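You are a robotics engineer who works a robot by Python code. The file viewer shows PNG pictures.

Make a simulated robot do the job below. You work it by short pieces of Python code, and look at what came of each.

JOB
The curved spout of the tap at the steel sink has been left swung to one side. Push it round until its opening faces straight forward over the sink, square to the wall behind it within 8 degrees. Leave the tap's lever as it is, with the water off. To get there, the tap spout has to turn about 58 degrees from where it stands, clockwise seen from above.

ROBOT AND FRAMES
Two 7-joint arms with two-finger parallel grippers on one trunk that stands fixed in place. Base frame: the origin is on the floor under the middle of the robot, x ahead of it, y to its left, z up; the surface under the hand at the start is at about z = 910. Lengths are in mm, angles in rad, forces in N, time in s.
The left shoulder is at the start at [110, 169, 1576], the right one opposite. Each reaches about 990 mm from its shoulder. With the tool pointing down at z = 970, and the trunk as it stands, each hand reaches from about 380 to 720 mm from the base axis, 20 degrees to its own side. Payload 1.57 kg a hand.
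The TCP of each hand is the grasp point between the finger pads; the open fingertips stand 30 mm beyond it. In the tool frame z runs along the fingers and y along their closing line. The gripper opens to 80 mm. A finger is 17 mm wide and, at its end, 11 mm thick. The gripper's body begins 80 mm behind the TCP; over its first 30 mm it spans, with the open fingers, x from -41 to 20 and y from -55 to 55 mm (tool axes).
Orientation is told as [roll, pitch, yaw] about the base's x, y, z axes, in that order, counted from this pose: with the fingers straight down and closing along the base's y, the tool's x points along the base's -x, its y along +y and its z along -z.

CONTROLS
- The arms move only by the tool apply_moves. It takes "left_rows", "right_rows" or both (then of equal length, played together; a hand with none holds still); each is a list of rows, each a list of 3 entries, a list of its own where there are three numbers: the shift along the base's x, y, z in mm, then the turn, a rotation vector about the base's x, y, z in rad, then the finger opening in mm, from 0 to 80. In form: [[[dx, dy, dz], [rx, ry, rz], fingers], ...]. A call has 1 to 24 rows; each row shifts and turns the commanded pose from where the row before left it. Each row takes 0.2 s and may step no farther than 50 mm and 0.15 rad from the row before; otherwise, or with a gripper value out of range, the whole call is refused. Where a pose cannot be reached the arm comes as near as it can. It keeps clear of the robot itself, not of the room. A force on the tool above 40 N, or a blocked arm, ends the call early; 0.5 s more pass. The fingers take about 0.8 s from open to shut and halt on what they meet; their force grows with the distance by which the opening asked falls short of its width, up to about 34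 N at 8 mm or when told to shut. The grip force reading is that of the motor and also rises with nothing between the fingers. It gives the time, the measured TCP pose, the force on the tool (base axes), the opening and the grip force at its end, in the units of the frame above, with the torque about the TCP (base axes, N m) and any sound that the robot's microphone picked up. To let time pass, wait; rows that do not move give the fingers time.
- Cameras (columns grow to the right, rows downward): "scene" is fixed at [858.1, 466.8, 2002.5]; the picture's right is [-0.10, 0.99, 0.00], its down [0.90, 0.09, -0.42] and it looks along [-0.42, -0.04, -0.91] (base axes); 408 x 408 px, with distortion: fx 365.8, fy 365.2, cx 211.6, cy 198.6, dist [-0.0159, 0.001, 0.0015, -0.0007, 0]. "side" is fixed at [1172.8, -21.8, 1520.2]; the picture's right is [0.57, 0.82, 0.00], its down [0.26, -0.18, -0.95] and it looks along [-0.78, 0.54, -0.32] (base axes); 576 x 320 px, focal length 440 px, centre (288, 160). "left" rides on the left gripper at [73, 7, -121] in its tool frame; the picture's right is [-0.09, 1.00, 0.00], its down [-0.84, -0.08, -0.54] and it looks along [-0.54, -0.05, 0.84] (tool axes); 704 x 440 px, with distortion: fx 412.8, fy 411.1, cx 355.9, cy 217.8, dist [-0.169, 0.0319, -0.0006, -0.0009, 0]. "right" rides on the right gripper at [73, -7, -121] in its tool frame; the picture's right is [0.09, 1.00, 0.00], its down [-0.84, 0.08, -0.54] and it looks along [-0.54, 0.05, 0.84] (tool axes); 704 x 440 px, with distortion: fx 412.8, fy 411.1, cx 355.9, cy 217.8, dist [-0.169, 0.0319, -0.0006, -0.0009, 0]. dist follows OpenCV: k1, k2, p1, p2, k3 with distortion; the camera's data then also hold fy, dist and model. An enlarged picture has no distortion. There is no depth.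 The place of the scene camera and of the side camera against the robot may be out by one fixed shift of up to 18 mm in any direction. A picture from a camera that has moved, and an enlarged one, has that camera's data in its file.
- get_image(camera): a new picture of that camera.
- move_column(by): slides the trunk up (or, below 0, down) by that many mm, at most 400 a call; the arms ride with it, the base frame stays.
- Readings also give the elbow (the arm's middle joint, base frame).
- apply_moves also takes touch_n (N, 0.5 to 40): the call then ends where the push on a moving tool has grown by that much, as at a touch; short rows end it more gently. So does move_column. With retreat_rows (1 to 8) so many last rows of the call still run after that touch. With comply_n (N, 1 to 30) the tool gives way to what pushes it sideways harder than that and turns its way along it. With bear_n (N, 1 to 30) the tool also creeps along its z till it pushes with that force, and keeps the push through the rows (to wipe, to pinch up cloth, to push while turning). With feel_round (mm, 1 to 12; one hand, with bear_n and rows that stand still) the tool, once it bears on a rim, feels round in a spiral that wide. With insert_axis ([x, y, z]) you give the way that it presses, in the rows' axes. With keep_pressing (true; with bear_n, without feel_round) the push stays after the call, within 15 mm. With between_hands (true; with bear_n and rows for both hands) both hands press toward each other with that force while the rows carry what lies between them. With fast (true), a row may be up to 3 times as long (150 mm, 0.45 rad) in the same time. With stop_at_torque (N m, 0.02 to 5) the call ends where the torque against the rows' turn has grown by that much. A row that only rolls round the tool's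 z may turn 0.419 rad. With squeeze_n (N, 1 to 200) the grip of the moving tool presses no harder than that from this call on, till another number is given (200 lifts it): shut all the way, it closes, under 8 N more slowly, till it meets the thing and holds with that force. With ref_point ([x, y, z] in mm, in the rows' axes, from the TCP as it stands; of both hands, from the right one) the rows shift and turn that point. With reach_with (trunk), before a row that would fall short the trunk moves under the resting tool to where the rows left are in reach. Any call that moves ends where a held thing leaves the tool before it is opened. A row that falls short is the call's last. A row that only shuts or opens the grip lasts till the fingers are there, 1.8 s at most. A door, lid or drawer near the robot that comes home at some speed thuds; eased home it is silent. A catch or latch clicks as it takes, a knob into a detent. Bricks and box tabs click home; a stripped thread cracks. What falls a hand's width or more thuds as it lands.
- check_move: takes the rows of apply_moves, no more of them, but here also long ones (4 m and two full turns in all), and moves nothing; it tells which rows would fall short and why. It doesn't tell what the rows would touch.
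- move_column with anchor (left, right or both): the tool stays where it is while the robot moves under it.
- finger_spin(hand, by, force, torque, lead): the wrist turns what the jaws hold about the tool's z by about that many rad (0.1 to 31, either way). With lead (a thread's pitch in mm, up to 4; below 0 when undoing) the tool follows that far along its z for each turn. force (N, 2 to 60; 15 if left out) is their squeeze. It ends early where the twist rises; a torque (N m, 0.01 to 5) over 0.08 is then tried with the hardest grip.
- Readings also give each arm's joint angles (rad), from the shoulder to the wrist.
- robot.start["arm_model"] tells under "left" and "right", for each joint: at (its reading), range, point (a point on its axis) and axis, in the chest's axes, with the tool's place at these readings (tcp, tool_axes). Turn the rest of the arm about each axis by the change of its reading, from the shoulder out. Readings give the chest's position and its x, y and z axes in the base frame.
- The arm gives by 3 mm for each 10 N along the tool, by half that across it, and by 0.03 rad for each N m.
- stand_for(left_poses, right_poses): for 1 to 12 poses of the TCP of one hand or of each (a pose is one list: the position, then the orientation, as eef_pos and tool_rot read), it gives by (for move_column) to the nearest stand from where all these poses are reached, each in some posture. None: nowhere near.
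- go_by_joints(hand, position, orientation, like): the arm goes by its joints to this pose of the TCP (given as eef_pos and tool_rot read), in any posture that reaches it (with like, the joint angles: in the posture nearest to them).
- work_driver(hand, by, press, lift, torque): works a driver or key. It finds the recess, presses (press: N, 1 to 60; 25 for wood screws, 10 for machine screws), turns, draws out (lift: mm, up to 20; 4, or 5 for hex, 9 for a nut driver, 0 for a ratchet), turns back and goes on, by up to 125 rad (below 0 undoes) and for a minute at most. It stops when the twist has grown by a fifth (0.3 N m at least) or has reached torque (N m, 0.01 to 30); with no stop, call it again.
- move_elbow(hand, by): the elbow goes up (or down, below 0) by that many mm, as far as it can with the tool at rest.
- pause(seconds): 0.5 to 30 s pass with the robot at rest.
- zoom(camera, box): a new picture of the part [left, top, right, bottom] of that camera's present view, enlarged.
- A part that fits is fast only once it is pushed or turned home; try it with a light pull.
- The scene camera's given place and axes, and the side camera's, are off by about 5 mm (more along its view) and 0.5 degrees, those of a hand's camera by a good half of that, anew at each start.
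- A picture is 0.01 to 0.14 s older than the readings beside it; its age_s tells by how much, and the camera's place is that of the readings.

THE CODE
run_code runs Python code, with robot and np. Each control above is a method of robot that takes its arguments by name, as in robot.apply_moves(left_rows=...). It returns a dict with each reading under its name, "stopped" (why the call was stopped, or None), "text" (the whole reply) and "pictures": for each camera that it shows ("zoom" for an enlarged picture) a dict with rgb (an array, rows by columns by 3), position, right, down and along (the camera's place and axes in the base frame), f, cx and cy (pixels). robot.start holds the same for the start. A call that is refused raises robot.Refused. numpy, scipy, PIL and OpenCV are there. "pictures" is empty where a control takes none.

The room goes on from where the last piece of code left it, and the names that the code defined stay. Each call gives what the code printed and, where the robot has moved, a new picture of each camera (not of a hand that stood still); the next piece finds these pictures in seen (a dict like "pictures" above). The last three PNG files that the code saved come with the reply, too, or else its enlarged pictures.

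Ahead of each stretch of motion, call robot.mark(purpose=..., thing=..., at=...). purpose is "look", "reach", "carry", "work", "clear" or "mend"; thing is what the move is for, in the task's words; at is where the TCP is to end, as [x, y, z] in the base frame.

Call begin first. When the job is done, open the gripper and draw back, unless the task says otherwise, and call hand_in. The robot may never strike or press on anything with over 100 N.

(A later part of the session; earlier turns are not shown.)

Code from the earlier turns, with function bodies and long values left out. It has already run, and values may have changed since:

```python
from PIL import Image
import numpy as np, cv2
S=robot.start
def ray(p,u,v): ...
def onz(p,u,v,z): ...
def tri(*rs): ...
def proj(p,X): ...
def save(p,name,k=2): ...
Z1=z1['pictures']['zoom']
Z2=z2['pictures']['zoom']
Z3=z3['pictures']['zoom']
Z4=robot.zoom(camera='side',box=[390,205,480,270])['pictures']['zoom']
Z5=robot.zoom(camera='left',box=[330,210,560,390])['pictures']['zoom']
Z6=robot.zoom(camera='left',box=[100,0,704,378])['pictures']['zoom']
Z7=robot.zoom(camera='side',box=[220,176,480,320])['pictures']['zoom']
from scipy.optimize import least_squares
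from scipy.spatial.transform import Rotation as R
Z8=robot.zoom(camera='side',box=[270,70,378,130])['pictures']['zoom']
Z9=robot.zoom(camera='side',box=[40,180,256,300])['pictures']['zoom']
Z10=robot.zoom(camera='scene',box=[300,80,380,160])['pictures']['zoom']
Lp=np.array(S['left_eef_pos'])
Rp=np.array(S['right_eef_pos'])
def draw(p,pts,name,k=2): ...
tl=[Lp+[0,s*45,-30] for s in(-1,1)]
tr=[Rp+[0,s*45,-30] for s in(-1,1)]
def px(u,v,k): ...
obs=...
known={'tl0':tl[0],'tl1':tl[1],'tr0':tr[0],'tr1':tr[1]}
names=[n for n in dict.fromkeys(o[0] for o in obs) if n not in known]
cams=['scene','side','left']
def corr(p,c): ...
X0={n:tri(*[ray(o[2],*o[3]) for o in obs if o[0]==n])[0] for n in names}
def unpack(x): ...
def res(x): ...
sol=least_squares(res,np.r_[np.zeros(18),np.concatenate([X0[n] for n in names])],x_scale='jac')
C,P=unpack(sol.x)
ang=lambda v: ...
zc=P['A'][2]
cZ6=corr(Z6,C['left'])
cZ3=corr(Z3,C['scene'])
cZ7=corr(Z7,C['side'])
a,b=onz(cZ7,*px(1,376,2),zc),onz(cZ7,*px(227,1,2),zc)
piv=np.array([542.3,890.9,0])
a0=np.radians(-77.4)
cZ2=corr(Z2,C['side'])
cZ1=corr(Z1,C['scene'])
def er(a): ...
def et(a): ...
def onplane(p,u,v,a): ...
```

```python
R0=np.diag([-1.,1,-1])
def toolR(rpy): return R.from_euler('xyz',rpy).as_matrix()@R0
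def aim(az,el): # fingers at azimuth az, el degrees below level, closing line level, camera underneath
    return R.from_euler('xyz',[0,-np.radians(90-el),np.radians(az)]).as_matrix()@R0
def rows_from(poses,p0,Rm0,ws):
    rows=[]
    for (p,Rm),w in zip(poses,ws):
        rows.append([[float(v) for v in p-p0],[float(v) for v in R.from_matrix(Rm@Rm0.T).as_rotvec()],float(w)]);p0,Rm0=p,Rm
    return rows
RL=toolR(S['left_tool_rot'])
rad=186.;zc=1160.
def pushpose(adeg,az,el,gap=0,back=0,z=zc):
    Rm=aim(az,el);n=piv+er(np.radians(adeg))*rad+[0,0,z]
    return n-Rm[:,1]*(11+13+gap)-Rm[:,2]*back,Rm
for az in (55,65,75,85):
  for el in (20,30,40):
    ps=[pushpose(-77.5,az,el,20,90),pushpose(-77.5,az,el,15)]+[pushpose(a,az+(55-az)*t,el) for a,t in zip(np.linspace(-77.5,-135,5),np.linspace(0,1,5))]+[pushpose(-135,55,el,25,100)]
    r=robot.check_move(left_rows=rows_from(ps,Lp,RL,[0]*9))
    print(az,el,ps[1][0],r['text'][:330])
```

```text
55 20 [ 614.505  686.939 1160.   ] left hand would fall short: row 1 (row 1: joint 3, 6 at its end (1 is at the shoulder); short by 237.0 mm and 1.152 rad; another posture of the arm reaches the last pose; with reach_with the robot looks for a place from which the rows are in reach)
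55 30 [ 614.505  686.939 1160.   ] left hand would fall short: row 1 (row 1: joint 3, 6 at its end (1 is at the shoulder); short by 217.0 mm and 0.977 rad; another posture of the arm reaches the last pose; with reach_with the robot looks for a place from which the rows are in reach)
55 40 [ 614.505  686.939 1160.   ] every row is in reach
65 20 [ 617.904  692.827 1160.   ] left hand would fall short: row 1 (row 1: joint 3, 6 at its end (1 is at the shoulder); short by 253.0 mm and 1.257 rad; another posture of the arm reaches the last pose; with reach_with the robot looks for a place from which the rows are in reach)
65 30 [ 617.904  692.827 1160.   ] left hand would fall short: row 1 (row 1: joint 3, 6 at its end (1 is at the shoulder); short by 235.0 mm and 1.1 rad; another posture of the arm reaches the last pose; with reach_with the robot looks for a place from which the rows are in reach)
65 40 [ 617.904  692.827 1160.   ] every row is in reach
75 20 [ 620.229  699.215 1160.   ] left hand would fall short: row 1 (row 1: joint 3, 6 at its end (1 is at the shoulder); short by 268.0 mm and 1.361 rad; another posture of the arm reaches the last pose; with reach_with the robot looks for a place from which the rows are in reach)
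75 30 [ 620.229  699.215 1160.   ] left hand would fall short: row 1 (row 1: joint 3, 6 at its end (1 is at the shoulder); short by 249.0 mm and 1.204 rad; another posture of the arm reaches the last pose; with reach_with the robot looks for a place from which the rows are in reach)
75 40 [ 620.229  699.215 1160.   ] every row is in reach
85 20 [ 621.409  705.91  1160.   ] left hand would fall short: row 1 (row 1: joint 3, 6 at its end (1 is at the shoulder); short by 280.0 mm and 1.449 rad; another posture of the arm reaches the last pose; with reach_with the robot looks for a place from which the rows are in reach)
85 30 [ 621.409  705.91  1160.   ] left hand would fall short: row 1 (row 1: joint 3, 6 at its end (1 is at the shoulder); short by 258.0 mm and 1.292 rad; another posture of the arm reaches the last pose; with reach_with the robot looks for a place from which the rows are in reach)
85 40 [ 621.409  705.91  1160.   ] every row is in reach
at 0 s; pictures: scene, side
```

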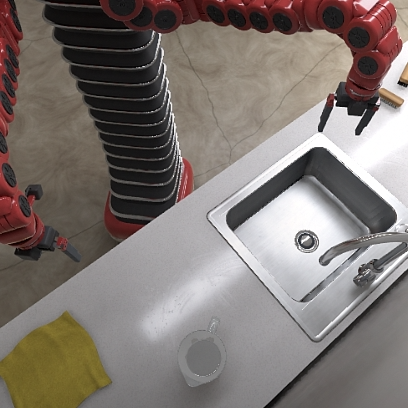

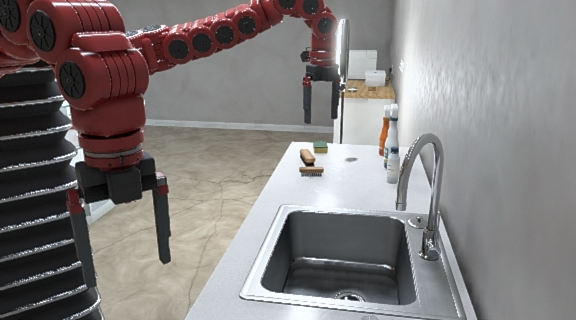

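```python
from scipy.spatial.transform import Slerp
zc=1165.
def tube(adeg):
    a=np.radians(adeg)
    rz=[(187,z) for z in np.arange(1116,1172,4)]+[(93.5+93.5*np.cos(t),1172+93.5*np.sin(t)) for t in np.linspace(0,np.pi,70)]+[(0,z) for z in np.arange(920,1172,4)]
    return np.array([piv+er(a)*r+[0,0,z] for r,z in rz])
def clear(p,Rm,w,adeg):
    T=(tube(adeg)-p)@Rm
    def bx(lo,hi): return np.linalg.norm(np.maximum(np.maximum(np.array(lo)-T,T-np.array(hi)),0),axis=1).min()-11.5
    f=min(bx([-8.5,w/2,-80],[8.5,w/2+13,30]),bx([-8.5,-w/2-13,-80],[8.5,-w/2,30]))
    b=min(bx([-41,-58,-110],[20,58,-80]),bx([-50,-60,-260],[95,60,-105]))
    return f,b
AZ0=72
pE,RE=pushpose(-77.4,AZ0,40,gap=20)
cp=[Lp,Lp+[110,-90,-40],pE-RE[:,2]*[1,1,0.25]*190+[25,-10,0],pE]
bez=lambda t:(1-t)**3*cp[0]+3*(1-t)**2*t*cp[1]+3*(1-t)*t*t*cp[2]+t**3*cp[3]
tt=np.linspace(0,1,400);pp=np.array([bez(t) for t in tt]);ss=np.r_[0,np.cumsum(np.linalg.norm(np.diff(pp,axis=0),axis=1))]
N=18
sl=Slerp([0,1],R.from_matrix([RL,RE]))
poses=[];ws=[]
for i in range(1,N+1):
    u=i/N;s=0.25*u+0.75*(3*u*u-2*u**3);t=np.interp(s*ss[-1],ss,tt)
    poses.append((bez(t),sl(min(1,s/0.95)).as_matrix()));ws.append(max(0,80-10*i))
rowsA=rows_from(poses,Lp,RL,ws)
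for (p,Rm),w,r in zip(poses,ws,rowsA): print(p,round(np.linalg.norm(r[0]),1),round(np.linalg.norm(r[1]),3),w,np.array(clear(p,Rm,w,-77.4)))
print(robot.check_move(left_rows=rowsA)['text'])
more=[pushpose(a,AZ0+(55-AZ0)*t,40) for a,t in zip(np.linspace(-77.4,-135,5),np.linspace(0,1,5))]+[pushpose(-135,55,40,25,110)]
print(robot.check_move(left_rows=rows_from(poses+more,Lp,RL,ws+[0]*6))['text'])
```

```text
[ 299.154  708.539 1289.33 ] 8.7 0.032 70 [247.517 239.198]
[ 309.831  700.373 1285.522] 14.0 0.052 60 [240.767 234.372]
[ 324.336  689.986 1280.425] 18.6 0.069 50 [230.647 227.893]
[ 342.355  678.077 1274.18 ] 22.5 0.083 40 [217.041 219.986]
[ 363.533  665.341 1266.917] 25.8 0.095 30 [199.304 210.832]
[ 387.464  652.46  1258.754] 28.4 0.105 20 [177.901 200.273]
[ 413.699  640.128 1249.802] 30.3 0.112 10 [155.639 188.536]
[ 441.739  629.064 1240.162] 31.6 0.117 0 [133.434 176.275]
[ 471.024  620.063 1229.935] 32.3 0.12 0 [112.042 163.947]
[ 500.888  614.038 1219.226] 32.3 0.12 0 [ 91.863 151.582]
[ 530.458  612.078 1208.184] 31.6 0.117 0 [ 72.948 138.698]
[ 558.441  615.419 1197.078] 30.3 0.112 0 [ 56.204 124.59 ]
[ 582.865  624.976 1186.463] 28.3 0.105 0 [ 41.901 108.681]
[ 601.473  640.047 1177.228] 25.7 0.095 0 [30.189 91.56 ]
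[ 613.447  657.613 1170.088] 22.4 0.083 0 [22.938 75.129]
[ 620.089  674.171 1165.072] 18.5 0.069 0 [21.312 61.041]
[ 623.347  687.355 1161.821] 14.0 0.006 0 [20.288 47.792]
[ 624.721  695.783 1160.   ] 8.7 0.0 0 [18.991 39.405]
left hand would fall short: row 5, 6, 7, 8, 9, 10, 11 (row 5: joint 3, 6 at its end (1 is at the shoulder); short by 17.0 mm and 0.052 rad; another posture of the arm reaches the last pose; with reach_with the robot looks for a place from which the rows are in reach)
left hand would fall short: row 5, 6, 7, 8, 9, 10, 11, 12, 13, 14, 15, 16, 17 (row 5: joint 3, 6 at its end (1 is at the shoulder); short by 17.0 mm and 0.052 rad; another posture of the arm reaches the last pose; with reach_with the robot looks for a place from which the rows are in reach)
at 0 s; pictures: scene, side
```

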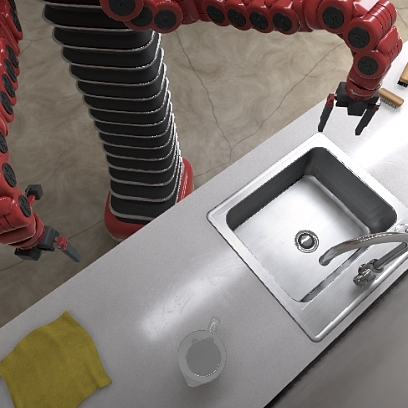

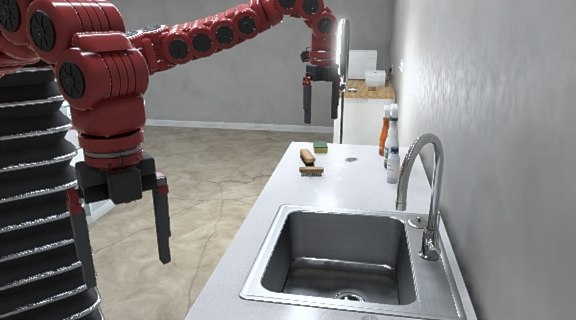

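```python
AM=S['arm_model']['left'];CA=np.array(S['chest axes']).T;CP=np.array(S['chest position'])
def fk(q):
    pts=np.array(AM['point']+[AM['tcp']],float);ax=np.array(AM['axis'],float);T=np.array(AM['tool_axes']).T
    for i in range(7):
        Rm=R.from_rotvec(ax[i]*(q[i]-AM['at'][i])).as_matrix()
        pts[i+1:]=(pts[i+1:]-pts[i])@Rm.T+pts[i];ax[i+1:]=ax[i+1:]@Rm.T;T=Rm@T
    return pts@CA.T+CP,CA@T
lo,hi=np.array(AM['range']).T;gear=np.linalg.norm(AM['axis'],axis=1)
def ik(p,Rm,q0):
    def f(q):
        pts,T=fk(q);return np.r_[pts[-1]-p,300*R.from_matrix(T@Rm.T).as_rotvec(),2*gear*(q-q0)]
    s=least_squares(f,np.clip(q0,lo+1e-4,hi-1e-4),bounds=(lo,hi));return s.x,np.linalg.norm(s.fun[:6])
print(fk(AM['at'])[0][-1])
def make(c1,c2,tp,N=18):
    cp=[Lp,Lp+c1,pE+c2,pE]
    bez=lambda t:(1-t)**3*cp[0]+3*(1-t)**2*t*cp[1]+3*(1-t)*t*t*cp[2]+t**3*cp[3]
    pp=np.array([bez(t) for t in tt]);ss=np.r_[0,np.cumsum(np.linalg.norm(np.diff(pp,axis=0),axis=1))]
    poses=[];ws=[]
    for i in range(1,N+1):
        u=i/N;s=0.35*u+0.65*(3*u*u-2*u**3);t=np.interp(s*ss[-1],ss,tt)
        poses.append((bez(t),aim(AZ0*(1-(1-s)**1.3),90-50*s**tp)));ws.append(max(0,80-10*i))
    return poses,ws
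for tp in (1.2,1.5,1.8):
    poses,ws=make(np.array([110,-70,-70]),np.array([-15,-140,10]),tp)
    rowsA=rows_from(poses,Lp,RL,ws);q=np.array(AM['at'])
    print(tp,robot.check_move(left_rows=rowsA)['text'])
    print(robot.check_move(left_rows=rows_from(poses+more,Lp,RL,ws+[0]*6))['text'])
    for (p,Rm),w in zip(poses+more,ws+[0]*6):
        q,e=ik(p,Rm,q);print(p.round(),q.round(2),round(e,1),fk(q)[0][3].round(),np.array(clear(p,Rm,w,-77.4)).round())
```

```text
[ 289.634  711.492 1294.725]
1.2 left hand would fall short: row 7, 8, 9 (row 7: joint 3, 6 at its end (1 is at the shoulder); short by 10.0 mm and 0.035 rad; another posture of the arm reaches the last pose; with reach_with the robot looks for a place from which the rows are in reach)
left hand would fall short: row 7, 8, 9, 10, 11 (row 7: joint 3, 6 at its end (1 is at the shoulder); short by 10.0 mm and 0.035 rad; another posture of the arm reaches the last pose; with reach_with the robot looks for a place from which the rows are in reach)
[ 300.  709. 1287.] [ 1.88  0.61 -0.41  0.07  0.21 -0.67 -0.94] 0.0 [ 190.  549. 1514.] [247. 237.]
[ 312.  702. 1280.] [ 1.9   0.61 -0.44  0.06  0.23 -0.65 -0.85] 0.0 [ 192.  545. 1512.] [240. 229.]
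[ 327.  693. 1272.] [ 1.92  0.61 -0.47  0.06  0.26 -0.64 -0.74] 0.0 [ 195.  541. 1508.] [231. 221.]
[ 344.  684. 1263.] [ 1.95  0.6  -0.5   0.06  0.28 -0.62 -0.61] 0.0 [ 198.  534. 1504.] [215. 211.]
[ 365.  673. 1253.] [ 1.97  0.6  -0.54  0.05  0.29 -0.59 -0.47] 0.0 [ 204.  526. 1500.] [195. 199.]
[ 388.  662. 1243.] [ 1.99  0.6  -0.58  0.05  0.28 -0.56 -0.32] 0.0 [ 211.  517. 1495.] [173. 186.]
[ 413.  652. 1233.] [ 1.99  0.6  -0.62  0.05  0.26 -0.52 -0.15] 0.0 [ 222.  505. 1489.] [151. 172.]
[ 439.  642. 1223.] [ 1.94  0.62 -0.63  0.01  0.28 -0.46 -0.01] 0.0 [ 244.  492. 1500.] [129. 158.]
[ 466.  633. 1213.] [ 1.85  0.63 -0.63 -0.03  0.25 -0.4   0.15] 0.0 [ 272.  477. 1505.] [107. 145.]
[ 495.  626. 1203.] [ 1.76  0.62 -0.63 -0.04  0.14 -0.36  0.35] 0.0 [ 300.  462. 1501.] [ 88. 133.]
[ 523.  622. 1194.] [ 1.65  0.6  -0.62 -0.05 -0.05 -0.33  0.59] 0.0 [ 329.  447. 1491.] [ 72. 122.]
[ 550.  622. 1185.] [ 1.54  0.57 -0.61 -0.06 -0.29 -0.32  0.82] 0.0 [ 356.  433. 1476.] [ 56. 111.]
[ 576.  627. 1177.] [ 1.43  0.54 -0.57 -0.05 -0.51 -0.33  1.01] 0.0 [ 381.  424. 1456.] [42. 99.]
[ 597.  638. 1170.] [ 1.32  0.5  -0.52 -0.03 -0.69 -0.34  1.11] 0.0 [ 403.  418. 1435.] [31. 85.]
[ 611.  654. 1165.] [ 1.21  0.48 -0.45 -0.01 -0.79 -0.34  1.13] 0.0 [ 420.  415. 1414.] [24. 71.]
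[ 619.  671. 1163.] [ 1.11  0.46 -0.38  0.01 -0.85 -0.34  1.12] 0.0 [ 433.  413. 1395.] [22. 58.]
[ 623.  685. 1161.] [ 1.03  0.45 -0.32  0.04 -0.86 -0.34  1.07] 0.0 [ 442.  412. 1380.] [21. 47.]
[ 625.  696. 1160.] [ 0.96  0.44 -0.26  0.06 -0.84 -0.34  1.02] 0.0 [ 448.  411. 1369.] [19. 39.]
[ 606.  702. 1160.] [ 1.11  0.44 -0.35  0.03 -0.92 -0.33  1.11] 0.0 [ 428.  422. 1376.] [-1. 39.]
[ 559.  696. 1160.] [ 1.5   0.42 -0.59 -0.01 -1.11 -0.32  1.23] 0.0 [ 365.  434. 1388.] [-7. 59.]
[ 512.  702. 1160.] [ 1.59  0.48 -0.63 -0.15 -1.37 -0.22  1.78] 0.3 [ 346.  443. 1426.] [37. 74.]
[ 468.  719. 1160.] [ 1.72  0.51 -0.63 -0.3  -2.27 -0.21  2.73] 1.7 [ 309.  470. 1439.] [82. 93.]
[ 430.  746. 1160.] [ 1.89  0.5  -0.63 -0.3  -2.58 -0.19  2.8 ] 0.0 [ 253.  501. 1434.] [125. 118.]
[ 403.  662. 1231.] [ 1.8   0.59 -0.63 -0.3  -2.56 -0.09  3.  ] 95.3 [ 284.  478. 1483.] [145. 201.]
1.5 every row is in reach
every row is in reach
[ 300.  709. 1287.] [ 1.87  0.61 -0.41  0.07  0.2  -0.67 -0.94] 0.0 [ 192.  549. 1514.] [247. 236.]
[ 312.  702. 1280.] [ 1.88  0.61 -0.43  0.06  0.22 -0.66 -0.85] 0.0 [ 196.  545. 1512.] [241. 228.]
[ 327.  693. 1272.] [ 1.89  0.61 -0.45  0.06  0.23 -0.64 -0.74] 0.0 [ 202.  541. 1509.] [231. 218.]
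[ 344.  684. 1263.] [ 1.9   0.6  -0.48  0.06  0.24 -0.63 -0.61] 0.0 [ 208.  536. 1505.] [216. 207.]
[ 365.  673. 1253.] [ 1.91  0.6  -0.51  0.05  0.25 -0.6  -0.47] 0.0 [ 215.  529. 1501.] [196. 195.]
[ 388.  662. 1243.] [ 1.92  0.6  -0.55  0.05  0.25 -0.58 -0.32] 0.0 [ 224.  520. 1496.] [174. 180.]
[ 413.  652. 1233.] [ 1.91  0.59 -0.58  0.04  0.23 -0.55 -0.16] 0.0 [ 235.  510. 1490.] [152. 166.]
[ 439.  642. 1223.] [ 1.9   0.59 -0.61  0.04  0.19 -0.52  0.  ] 0.0 [ 249.  499. 1485.] [130. 152.]
[ 466.  633. 1213.] [ 1.85  0.59 -0.63  0.02  0.14 -0.47  0.17] 0.0 [ 269.  486. 1484.] [109. 139.]
[ 495.  626. 1203.] [ 1.77  0.59 -0.63 -0.    0.06 -0.42  0.35] 0.0 [ 294.  471. 1484.] [ 90. 127.]
[ 523.  622. 1194.] [ 1.68  0.57 -0.63 -0.01 -0.09 -0.4   0.55] 0.0 [ 320.  457. 1475.] [ 73. 117.]
[ 550.  622. 1185.] [ 1.58  0.55 -0.61 -0.01 -0.28 -0.38  0.74] 0.0 [ 347.  443. 1463.] [ 57. 107.]
[ 576.  627. 1177.] [ 1.46  0.52 -0.58 -0.01 -0.47 -0.37  0.9 ] 0.0 [ 373.  432. 1446.] [43. 96.]
[ 597.  638. 1170.] [ 1.35  0.49 -0.53 -0.   -0.64 -0.37  1.  ] 0.0 [ 396.  423. 1426.] [32. 83.]
[ 611.  654. 1165.] [ 1.24  0.47 -0.46  0.02 -0.76 -0.36  1.04] 0.0 [ 415.  418. 1406.] [24. 69.]
[ 619.  671. 1163.] [ 1.14  0.45 -0.39  0.04 -0.82 -0.36  1.05] 0.0 [ 429.  415. 1389.] [22. 57.]
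[ 623.  685. 1161.] [ 1.05  0.44 -0.33  0.05 -0.85 -0.35  1.03] 0.0 [ 439.  413. 1374.] [21. 47.]
[ 625.  696. 1160.] [ 0.98  0.43 -0.27  0.07 -0.84 -0.34  0.99] 0.0 [ 445.  411. 1364.] [19. 39.]
[ 606.  702. 1160.] [ 1.13  0.43 -0.37  0.05 -0.92 -0.34  1.06] 0.0 [ 424.  421. 1368.] [-1. 39.]
[ 559.  696. 1160.] [ 1.52  0.4  -0.6   0.01 -1.12 -0.33  1.15] 0.0 [ 360.  432. 1378.] [-7. 59.]
[ 512.  702. 1160.] [ 1.59  0.48 -0.63 -0.15 -1.37 -0.22  1.78] 0.3 [ 346.  443. 1426.] [37. 74.]
[ 468.  719. 1160.] [ 1.72  0.51 -0.63 -0.3  -2.27 -0.21  2.73] 1.7 [ 309.  470. 1439.] [82. 93.]
[ 430.  746. 1160.] [ 1.89  0.5  -0.63 -0.3  -2.58 -0.19  2.8 ] 0.0 [ 253.  501. 1434.] [125. 118.]
[ 403.  662. 1231.] [ 1.8   0.59 -0.63 -0.3  -2.56 -0.09  3.  ] 95.3 [ 284.  478. 1483.] [145. 201.]
1.8 every row is in reach
every row is in reach
[ 300.  709. 1287.] [ 1.87  0.61 -0.41  0.07  0.2  -0.67 -0.94] 0.0 [ 192.  549. 1514.] [247. 236.]
[ 312.  702. 1280.] [ 1.87  0.61 -0.43  0.06  0.21 -0.66 -0.85] 0.0 [ 198.  545. 1512.] [241. 227.]
[ 327.  693. 1272.] [ 1.87  0.6  -0.45  0.06  0.21 -0.65 -0.74] 0.0 [ 205.  541. 1509.] [232. 217.]
[ 344.  684. 1263.] [ 1.87  0.6  -0.47  0.06  0.22 -0.63 -0.61] 0.0 [ 214.  536. 1505.] [217. 205.]
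[ 365.  673. 1253.] [ 1.87  0.6  -0.49  0.05  0.23 -0.62 -0.48] 0.0 [ 223.  530. 1501.] [197. 192.]
[ 388.  662. 1243.] [ 1.86  0.59 -0.52  0.05  0.22 -0.59 -0.33] 0.0 [ 233.  523. 1496.] [176. 177.]
[ 413.  652. 1233.] [ 1.86  0.59 -0.55  0.04  0.21 -0.57 -0.17] 0.0 [ 245.  514. 1491.] [154. 161.]
[ 439.  642. 1223.] [ 1.84  0.58 -0.57  0.04  0.17 -0.54 -0.01] 0.0 [ 259.  504. 1485.] [132. 147.]
[ 466.  633. 1213.] [ 1.81  0.58 -0.6   0.04  0.11 -0.51  0.16] 0.0 [ 275.  492. 1478.] [111. 134.]
[ 495.  626. 1203.] [ 1.76  0.56 -0.61  0.03  0.01 -0.47  0.33] 0.0 [ 295.  478. 1471.] [ 91. 122.]
[ 523.  622. 1194.] [ 1.68  0.55 -0.62  0.02 -0.12 -0.45  0.5 ] 0.0 [ 318.  464. 1463.] [ 74. 112.]
[ 550.  622. 1185.] [ 1.59  0.53 -0.61  0.02 -0.28 -0.42  0.67] 0.0 [ 343.  450. 1451.] [ 58. 103.]
[ 576.  627. 1177.] [ 1.48  0.5  -0.58  0.02 -0.45 -0.41  0.82] 0.0 [ 369.  437. 1436.] [44. 92.]
[ 597.  638. 1170.] [ 1.36  0.48 -0.53  0.03 -0.61 -0.4   0.91] 0.0 [ 392.  427. 1418.] [32. 80.]
[ 611.  654. 1165.] [ 1.25  0.46 -0.47  0.04 -0.73 -0.39  0.96] 0.0 [ 412.  421. 1399.] [24. 67.]
[ 619.  671. 1163.] [ 1.15  0.44 -0.4   0.06 -0.8  -0.38  0.98] 0.0 [ 426.  416. 1382.] [22. 56.]
[ 623.  685. 1161.] [ 1.06  0.43 -0.34  0.07 -0.84 -0.36  0.98] 0.0 [ 436.  413. 1368.] [21. 46.]
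[ 625.  696. 1160.] [ 0.99  0.42 -0.28  0.08 -0.84 -0.35  0.96] 0.0 [ 443.  410. 1358.] [19. 39.]
[ 606.  702. 1160.] [ 1.15  0.42 -0.38  0.07 -0.92 -0.36  1.  ] 0.0 [ 422.  420. 1360.] [-1. 39.]
[ 559.  696. 1160.] [ 1.54  0.38 -0.61  0.04 -1.13 -0.34  1.06] 0.0 [ 357.  429. 1369.] [-7. 59.]
[ 512.  702. 1160.] [ 1.59  0.48 -0.63 -0.15 -1.37 -0.22  1.78] 0.3 [ 346.  443. 1426.] [37. 74.]
[ 468.  719. 1160.] [ 1.72  0.51 -0.63 -0.3  -2.27 -0.21  2.73] 1.7 [ 309.  470. 1439.] [82. 93.]
[ 430.  746. 1160.] [ 1.89  0.5  -0.63 -0.3  -2.58 -0.19  2.8 ] 0.0 [ 253.  501. 1434.] [125. 118.]
[ 403.  662. 1231.] [ 1.8   0.59 -0.63 -0.3  -2.56 -0.09  3.  ] 95.3 [ 284.  478. 1483.] [145. 201.]
at 0 s; pictures: scene, side
```

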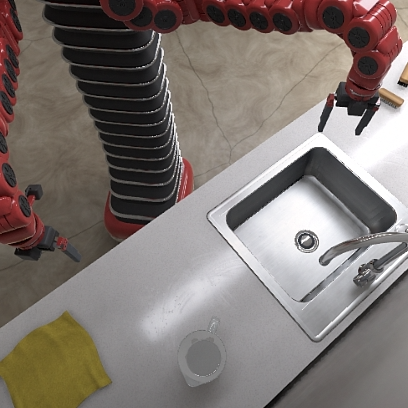

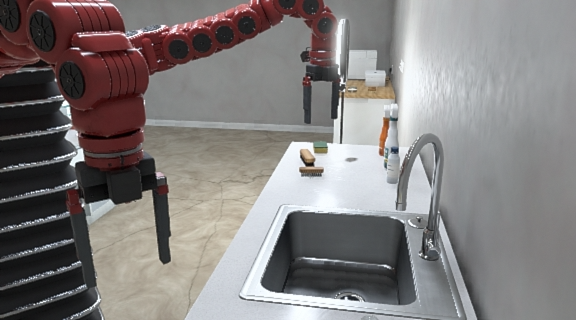

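```python
poses,ws=make(np.array([110,-70,-70]),np.array([-15,-140,10]),2.0)
rowsA=rows_from(poses,Lp,RL,ws);q=np.array(AM['at'])
print(robot.check_move(left_rows=rowsA)['text'],max(np.linalg.norm(r[1]) for r in rowsA))
for p,Rm in poses:q,e=ik(p,Rm,q)
qE=q
for elE in (48,55):
    q=qE;more=[]
    for t in np.linspace(0,1,17):
        a=-77.4-57.6*t;p,Rm=pushpose(a,AZ0+(52-AZ0)*t,40+(elE-40)*(1-(1-t)**1.5));more.append((p,Rm))
        q,e=ik(p,Rm,q);print(p.round(),q.round(2),round(e,1),fk(q)[0][3].round(),np.array(clear(p,Rm,0,a)).round())
    out=(p+[-20,-85,45],aim(52,75));print(ik(*out,q))
    print(robot.check_move(left_rows=rows_from(poses+more[::4]+[out],Lp,RL,ws+[0]*6))['text'])
```

```text
every row is in reach 0.11737580688736408
[ 606.  702. 1160.] [ 1.15  0.41 -0.38  0.08 -0.92 -0.36  0.99] 0.0 [ 421.  419. 1358.] [-1. 39.]
[ 594.  699. 1160.] [ 1.27  0.41 -0.46  0.07 -0.96 -0.36  1.  ] 0.0 [ 404.  424. 1363.] [-1. 39.]
[ 582.  697. 1160.] [ 1.37  0.4  -0.51  0.06 -0.99 -0.36  1.  ] 0.0 [ 387.  428. 1367.] [-1. 38.]
[ 570.  696. 1160.] [ 1.45  0.4  -0.56  0.05 -1.   -0.35  0.99] 0.0 [ 372.  432. 1372.] [-1. 38.]
[ 559.  696. 1160.] [ 1.53  0.4  -0.59  0.04 -1.   -0.35  0.97] 0.0 [ 358.  437. 1376.] [-1. 37.]
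[ 547.  696. 1160.] [ 1.6   0.4  -0.62  0.03 -0.99 -0.34  0.95] 0.0 [ 344.  441. 1381.] [-1. 37.]
[ 535.  697. 1160.] [ 1.62  0.44 -0.63 -0.01 -0.93 -0.31  1.04] 0.0 [ 337.  449. 1401.] [-1. 36.]
[ 523.  699. 1160.] [ 1.64  0.46 -0.63 -0.04 -0.88 -0.29  1.08] 0.0 [ 332.  454. 1415.] [-1. 36.]
[ 512.  701. 1160.] [ 1.66  0.48 -0.63 -0.05 -0.83 -0.27  1.08] 0.0 [ 326.  459. 1424.] [-1. 35.]
[ 500.  704. 1160.] [ 1.68  0.49 -0.63 -0.07 -0.78 -0.25  1.04] 0.0 [ 319.  464. 1431.] [-1. 35.]
[ 489.  708. 1160.] [ 1.71  0.5  -0.63 -0.07 -0.72 -0.24  0.98] 0.0 [ 310.  470. 1436.] [-1. 35.]
[ 478.  713. 1160.] [ 1.74  0.51 -0.62 -0.07 -0.65 -0.22  0.9 ] 0.0 [ 302.  477. 1440.] [-1. 34.]
[ 468.  718. 1160.] [ 1.76  0.52 -0.61 -0.08 -0.56 -0.21  0.8 ] 0.0 [ 293.  484. 1444.] [-1. 34.]
[ 458.  724. 1160.] [ 1.78  0.52 -0.6  -0.07 -0.47 -0.21  0.68] 0.0 [ 283.  493. 1447.] [-1. 33.]
[ 448.  730. 1160.] [ 1.81  0.52 -0.59 -0.07 -0.38 -0.2   0.55] 0.0 [ 271.  502. 1448.] [-0. 33.]
[ 439.  737. 1160.] [ 1.84  0.52 -0.58 -0.06 -0.29 -0.21  0.41] 0.0 [ 257.  511. 1446.] [-0. 33.]
[ 430.  745. 1160.] [ 1.87  0.51 -0.56 -0.05 -0.22 -0.22  0.28] 0.0 [ 243.  519. 1443.] [-0. 33.]
(array([ 1.81 ,  0.632, -0.541, -0.058,  0.249, -0.413,  0.143]), np.float64(0.019510068997478418))
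every row is in reach
[ 606.  702. 1160.] [ 1.15  0.41 -0.38  0.08 -0.92 -0.36  0.99] 0.0 [ 421.  419. 1358.] [-1. 39.]
[ 594.  699. 1160.] [ 1.26  0.41 -0.45  0.07 -0.94 -0.36  0.99] 0.0 [ 404.  426. 1365.] [-1. 38.]
[ 582.  697. 1160.] [ 1.35  0.41 -0.5   0.06 -0.93 -0.36  0.98] 0.0 [ 389.  432. 1372.] [-1. 37.]
[ 570.  696. 1160.] [ 1.43  0.42 -0.54  0.05 -0.91 -0.36  0.96] 0.0 [ 374.  437. 1378.] [-1. 36.]
[ 559.  696. 1160.] [ 1.5   0.42 -0.57  0.04 -0.88 -0.36  0.93] 0.0 [ 360.  443. 1384.] [-1. 35.]
[ 547.  696. 1160.] [ 1.57  0.42 -0.59  0.03 -0.85 -0.35  0.9 ] 0.0 [ 347.  449. 1390.] [-1. 34.]
[ 535.  697. 1160.] [ 1.62  0.43 -0.61  0.03 -0.8  -0.35  0.86] 0.0 [ 334.  455. 1395.] [-1. 33.]
[ 523.  699. 1160.] [ 1.67  0.43 -0.63  0.02 -0.75 -0.35  0.81] 0.0 [ 322.  460. 1400.] [-1. 32.]
[ 512.  701. 1160.] [ 1.7   0.45 -0.63  0.01 -0.68 -0.33  0.78] 0.0 [ 313.  468. 1410.] [-1. 31.]
[ 500.  704. 1160.] [ 1.74  0.46 -0.63  0.01 -0.6  -0.33  0.72] 0.0 [ 303.  474. 1416.] [-1. 30.]
[ 489.  708. 1160.] [ 1.77  0.47 -0.63  0.   -0.54 -0.32  0.65] 0.0 [ 293.  481. 1419.] [-1. 29.]
[ 478.  713. 1160.] [ 1.8   0.47 -0.63  0.01 -0.48 -0.32  0.58] 0.0 [ 282.  487. 1421.] [-1. 28.]
[ 468.  718. 1160.] [ 1.83  0.48 -0.62  0.01 -0.42 -0.32  0.5 ] 0.0 [ 272.  494. 1423.] [-1. 27.]
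[ 458.  724. 1160.] [ 1.85  0.48 -0.61  0.01 -0.37 -0.33  0.42] 0.0 [ 262.  501. 1423.] [-1. 26.]
[ 448.  730. 1160.] [ 1.87  0.48 -0.6   0.01 -0.32 -0.33  0.33] 0.0 [ 253.  508. 1423.] [-0. 26.]
[ 439.  737. 1160.] [ 1.89  0.48 -0.59  0.02 -0.27 -0.33  0.25] 0.0 [ 243.  514. 1422.] [-0. 25.]
[ 430.  745. 1160.] [ 1.9   0.48 -0.57  0.02 -0.22 -0.34  0.17] 0.0 [ 235.  521. 1421.] [-0. 25.]
(array([ 1.947,  0.588, -0.628,  0.016,  0.125, -0.48 ,  0.234]), np.float64(0.017841809285035176))
every row is in reach
at 0 s; pictures: scene, side
```

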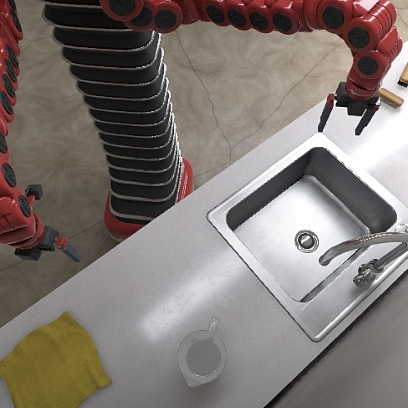

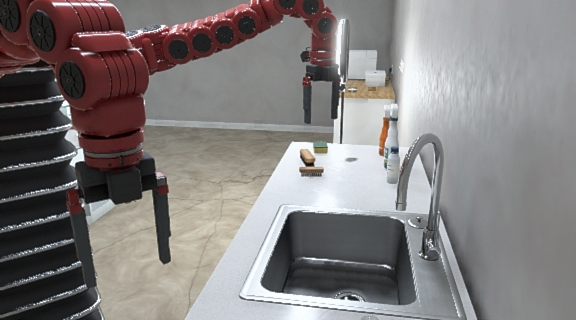

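```python
robot.mark(purpose='reach',thing='tap spout',at=[float(v) for v in pE])
r=robot.apply_moves(left_rows=rowsA)
print(r['text']);print(pE)
```

```text
time_s: 5.2
left_eef_pos: [620.7, 695.4, 1160.9]
left_tool_rot: [-0.001, -0.87, 1.252]
left_force: [0.1, 1.4, 0.0]
left_moment: [0.03, 0.01, 0.03]
left_width: 0.2
left_grasp_force: 26.9
left_joint angles: [1.045, 0.356, -0.302, 0.169, -0.845, -0.377, 0.742]
left_elbow: [404.2, 396.3, 1301.5]
right_eef_pos: [672.2, 97.1, 1253.3]
right_tool_rot: [-0.002, 0.001, 0.001]
right_force: [0.1, -0.3, -0.7]
right_moment: [0.0, -0.01, -0.02]
right_width: 79.8
right_grasp_force: 0.1
right_joint angles: [-0.443, 0.6, 0.0, 0.012, 0.0, -0.618, 0.443]
right_elbow: [490.1, 12.8, 1505.3]
left joints allow a turn about the tool's z of: [4.712, -2.269]
trunk travel left (down, up): [-890.0, 0.0]
chest position: [5.2, 2.1, 1491.1]
chest axes: [[1.0, 0.0, -0.0032], [0.0, 1.0, -0.0016], [0.0032, 0.0016, 1.0]]
[ 624.721  695.783 1160.   ]
at 5 s; pictures: scene, left, side
```

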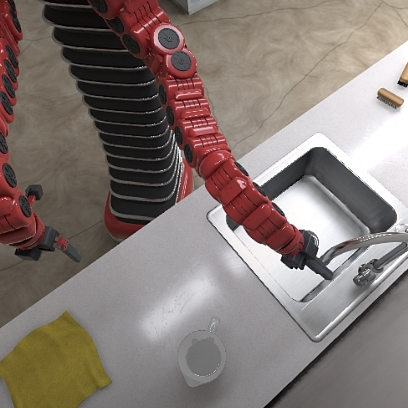

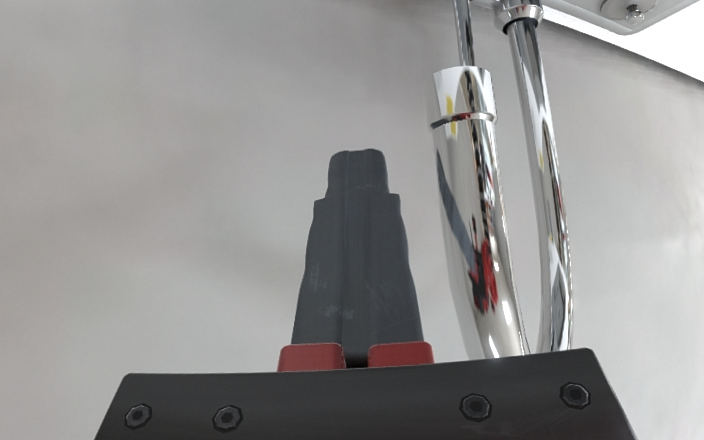

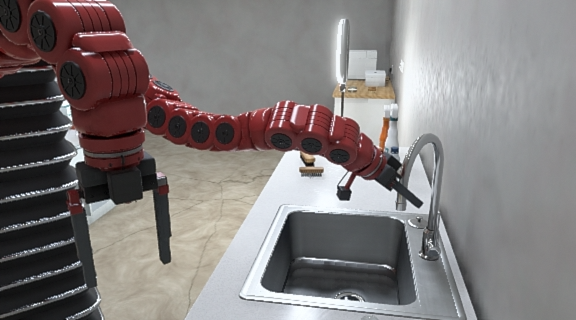

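```python
L1=seen['left']
draw(L1,list(tube(-77.4)[::3])+[P['col'],P['plug']],'a.png')
Zs=robot.zoom(camera='scene',box=[278,200,398,320])['pictures']['zoom']
pc=np.array(r['left_eef_pos']);Rc=toolR(r['left_tool_rot'])
draw(corr(Zs,C['scene']),list(tube(-77.4)[::3])+[pc,pc+30*Rc[:,2]],'b.png')
Zd=robot.zoom(camera='side',box=[330,120,500,270])['pictures']['zoom']
draw(corr(Zd,C['side']),list(tube(-77.4)[::3])+[pc,pc+30*Rc[:,2]],'c.png')
g=robot.get_image(camera='left');print(g['text'])
```

```text
taken
at 5 s; pictures: a.png, b.png, c.png
```

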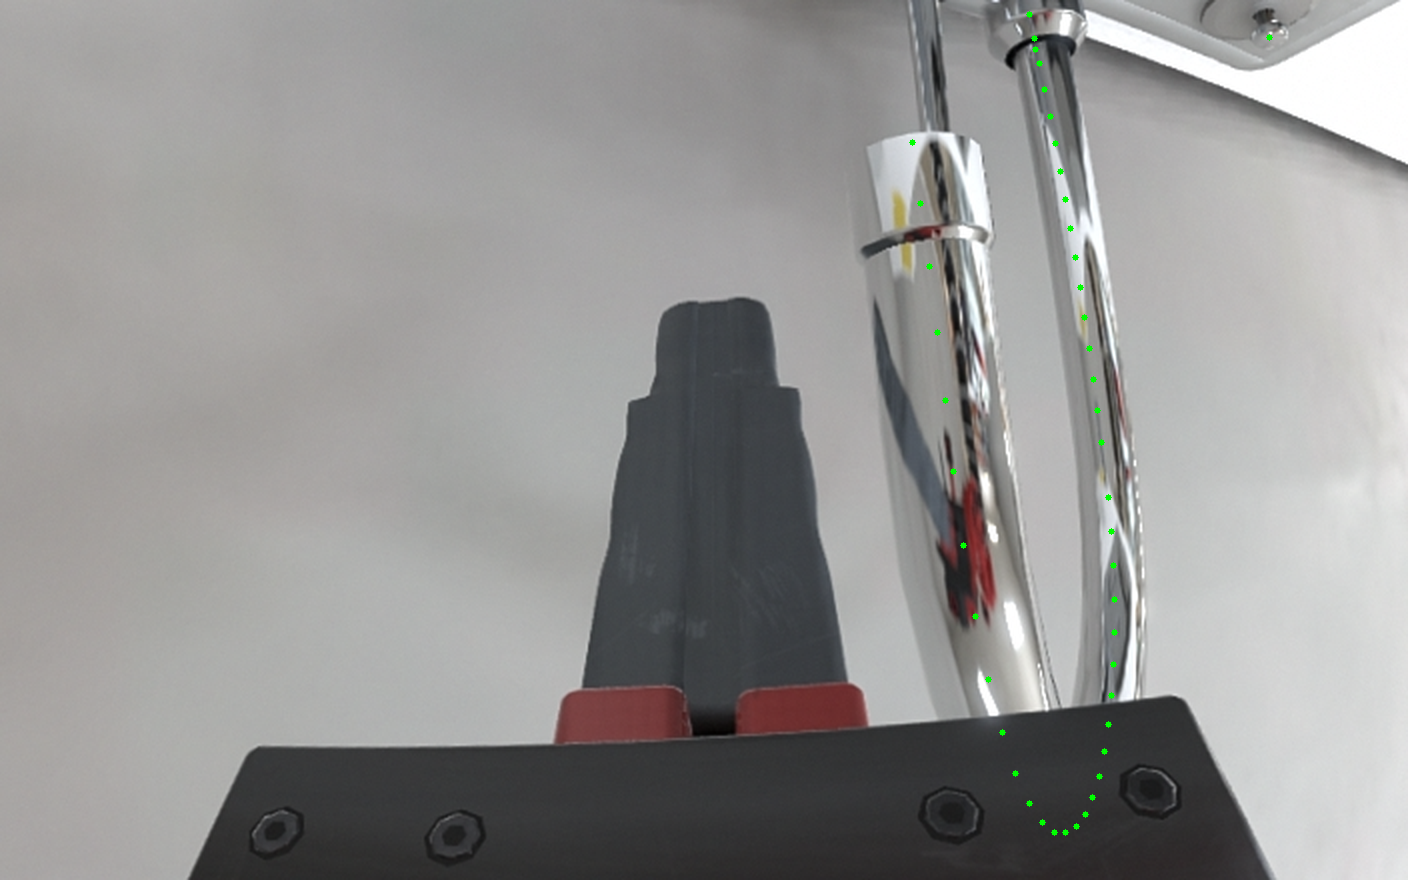

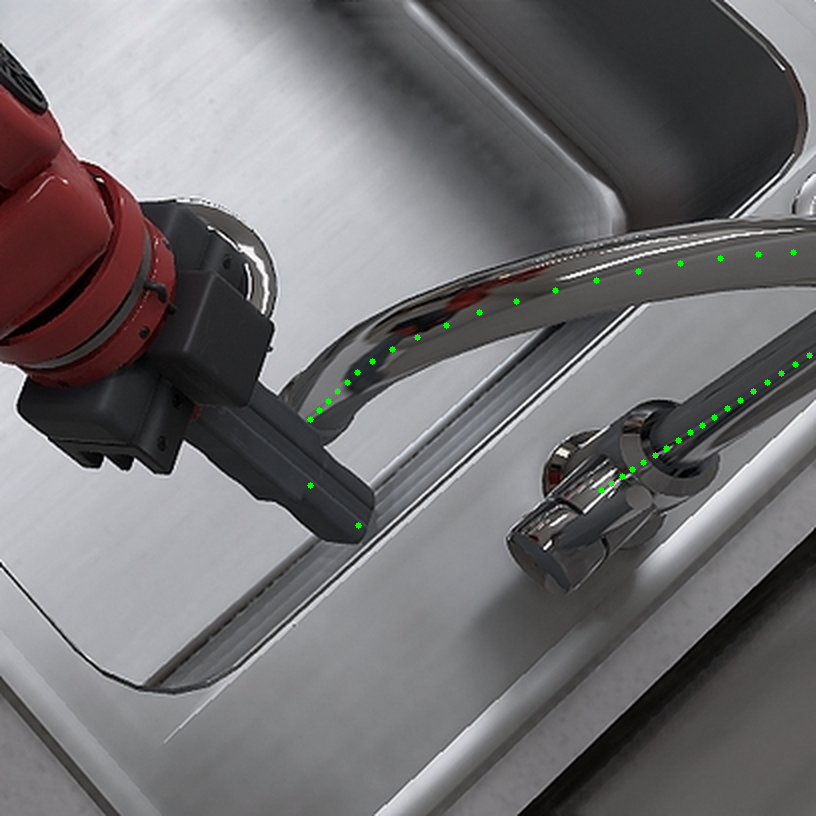

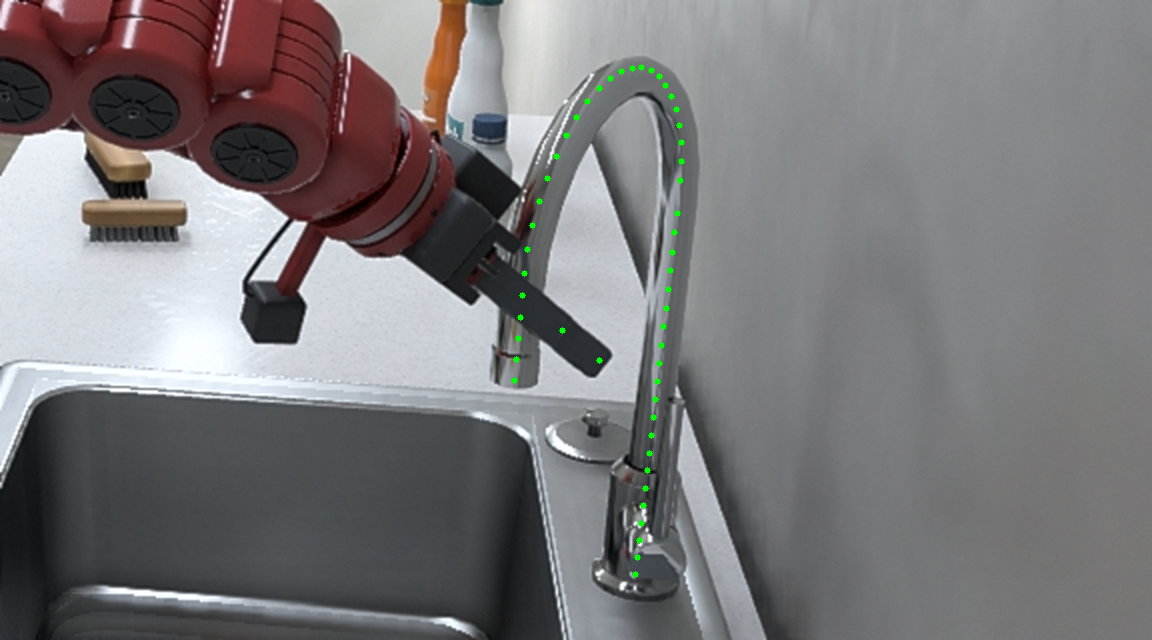

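```python
ps=[pushpose(-77.4,AZ0,40,gap=g,back=b) for g,b in((13,-4),(6,-7),(1,-8))]
st=np.array([.55,.75,.9]+[1.]*14+[.9,.7,.5,.3]);ts=np.cumsum(st)/st.sum()
for t in ts:
    ps.append(pushpose(-77.4-57.7*t,AZ0+(52-AZ0)*t,40+10*(1-(1-t)**1.5),back=-8))
rowsB=rows_from(ps,pE,RE,[0]*len(ps))
ck=robot.check_move(left_rows=rowsB)['text'];print(len(rowsB),ck,ps[-1][0],clear(*ps[-1],0,-135))
if ck.startswith('every row'):
    robot.mark(purpose='work',thing='tap spout',at=[float(v) for v in ps[-1][0]])
    r=robot.apply_moves(left_rows=rowsB);print(r['text'])
```

```text
24 every row is in reach [ 432.627  748.884 1153.872] (np.float64(-0.7003074569691421), np.float64(22.83025145484843))
time_s: 10.9
left_eef_pos: [429.5, 748.9, 1154.1]
left_tool_rot: [0.003, -0.695, 0.905]
left_force: [-0.7, -0.7, 0.2]
left_moment: [-0.01, -0.04, -0.03]
left_width: 0.2
left_grasp_force: 26.7
left_joint angles: [1.611, 0.244, -0.456, 0.318, -0.476, -0.485, -0.374]
left_elbow: [278.9, 443.5, 1283.6]
right_eef_pos: [671.8, 97.0, 1253.3]
right_tool_rot: [-0.002, 0.001, 0.001]
right_force: [-0.6, 0.0, 0.9]
right_moment: [0.03, 0.0, 0.0]
right_width: 79.8
right_grasp_force: 0.0
right_joint angles: [-0.442, 0.599, 0.0, 0.012, 0.0, -0.616, 0.442]
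right_elbow: [490.1, 12.8, 1505.3]
left joints allow a turn about the tool's z of: [2.618, -3.316]
trunk travel left (down, up): [-890.0, 0.0]
chest position: [4.5, 2.0, 1493.9]
chest axes: [[1.0, 0.0, -0.0027], [0.0, 1.0, -0.0018], [0.0027, 0.0018, 1.0]]
at 11 s; pictures: scene, left, side
```

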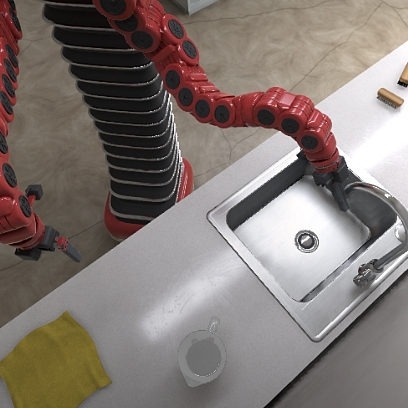

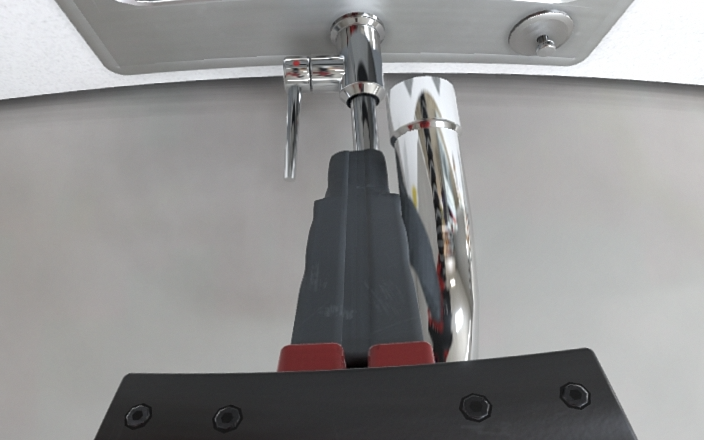

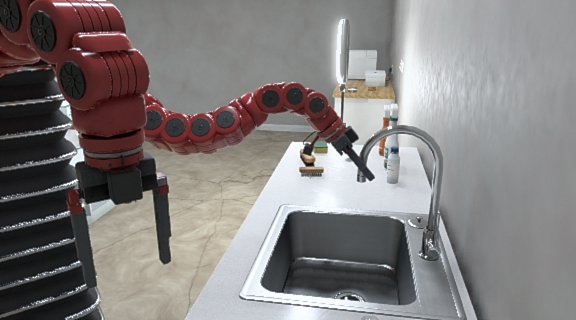

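```python
L2=seen['left']
draw(L2,list(tube(-135)[::3])+[P['lev'],P['plug']],'a.png')
Zs=robot.zoom(camera='scene',box=[288,170,408,290])['pictures']['zoom']
draw(corr(Zs,C['scene']),list(tube(-135)[::3]),'b.png')
Zd=robot.zoom(camera='side',box=[330,120,500,270])['pictures']['zoom']
draw(corr(Zd,C['side']),list(tube(-135)[::3])+[P['lev']],'c.png')
X,e=tri(ray(L2,422,85),ray(corr(seen['side'],C['side']),361,181));print(X,e,ang(X-piv))
pB,RB=ps[-1]
def makeout(d,el,N=9,wmax=80):
    cp=[pB,pB+[25,-22,0],pB+d*[.3,.75,.5],pB+d]
    bez=lambda t:(1-t)**3*cp[0]+3*(1-t)**2*t*cp[1]+3*(1-t)*t*t*cp[2]+t**3*cp[3]
    po=[];wo=[]
    for i in range(1,N+1):
        u=i/N;s=0.5*u+0.5*(3*u*u-2*u**3)
        po.append((bez(s),aim(52,50+(el-50)*s**1.2)));wo.append(float(np.clip((i-5)*20,0,80)))
    return po,wo
po,wo=makeout(np.array([-35,-125,45.]),78)
rowsC=rows_from(po,pB,RB,wo)
for (p,Rm),w,x in zip(po,wo,rowsC):print(p.round(),w,np.array(clear(p,Rm,w,-135)).round(),np.linalg.norm(x[0]).round(),np.linalg.norm(x[1]).round(3))
print(robot.check_move(left_rows=rowsC)['text'])
```

```text
[ 403.941  761.386 1114.613] [np.float64(0.27358692384383027), np.float64(0.27358692384407307)] -136.8911283844926
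[ 437.  743. 1154.] 0.0 [ 6. 23.] 7.0 0.021
[ 441.  733. 1156.] 0.0 [15. 26.] 11.0 0.039
[ 441.  719. 1159.] 0.0 [24. 34.] 15.0 0.054
[ 437.  700. 1165.] 0.0 [33. 47.] 20.0 0.064
[ 430.  680. 1172.] 0.0 [48. 63.] 23.0 0.071
[ 420.  660. 1179.] 20.0 [58. 79.] 23.0 0.072
[ 411.  643. 1187.] 40.0 [71. 94.] 21.0 0.068
[ 403.  631. 1194.] 60.0 [ 82. 105.] 16.0 0.058
[ 398.  624. 1199.] 80.0 [ 90. 112.] 10.0 0.042
left hand would fall short: row 8, 9 (row 8: joint 3, 6 at its end (1 is at the shoulder); short by 8.0 mm and 0.035 rad; no clear posture reaches the last pose from here; it does with the tool turned by [-0.262, -0.035, -0.035] rad about the base axes; with reach_with the robot looks for a place from which the rows are in reach)
at 11 s; pictures: scene, side, a.png, b.png, c.png
```

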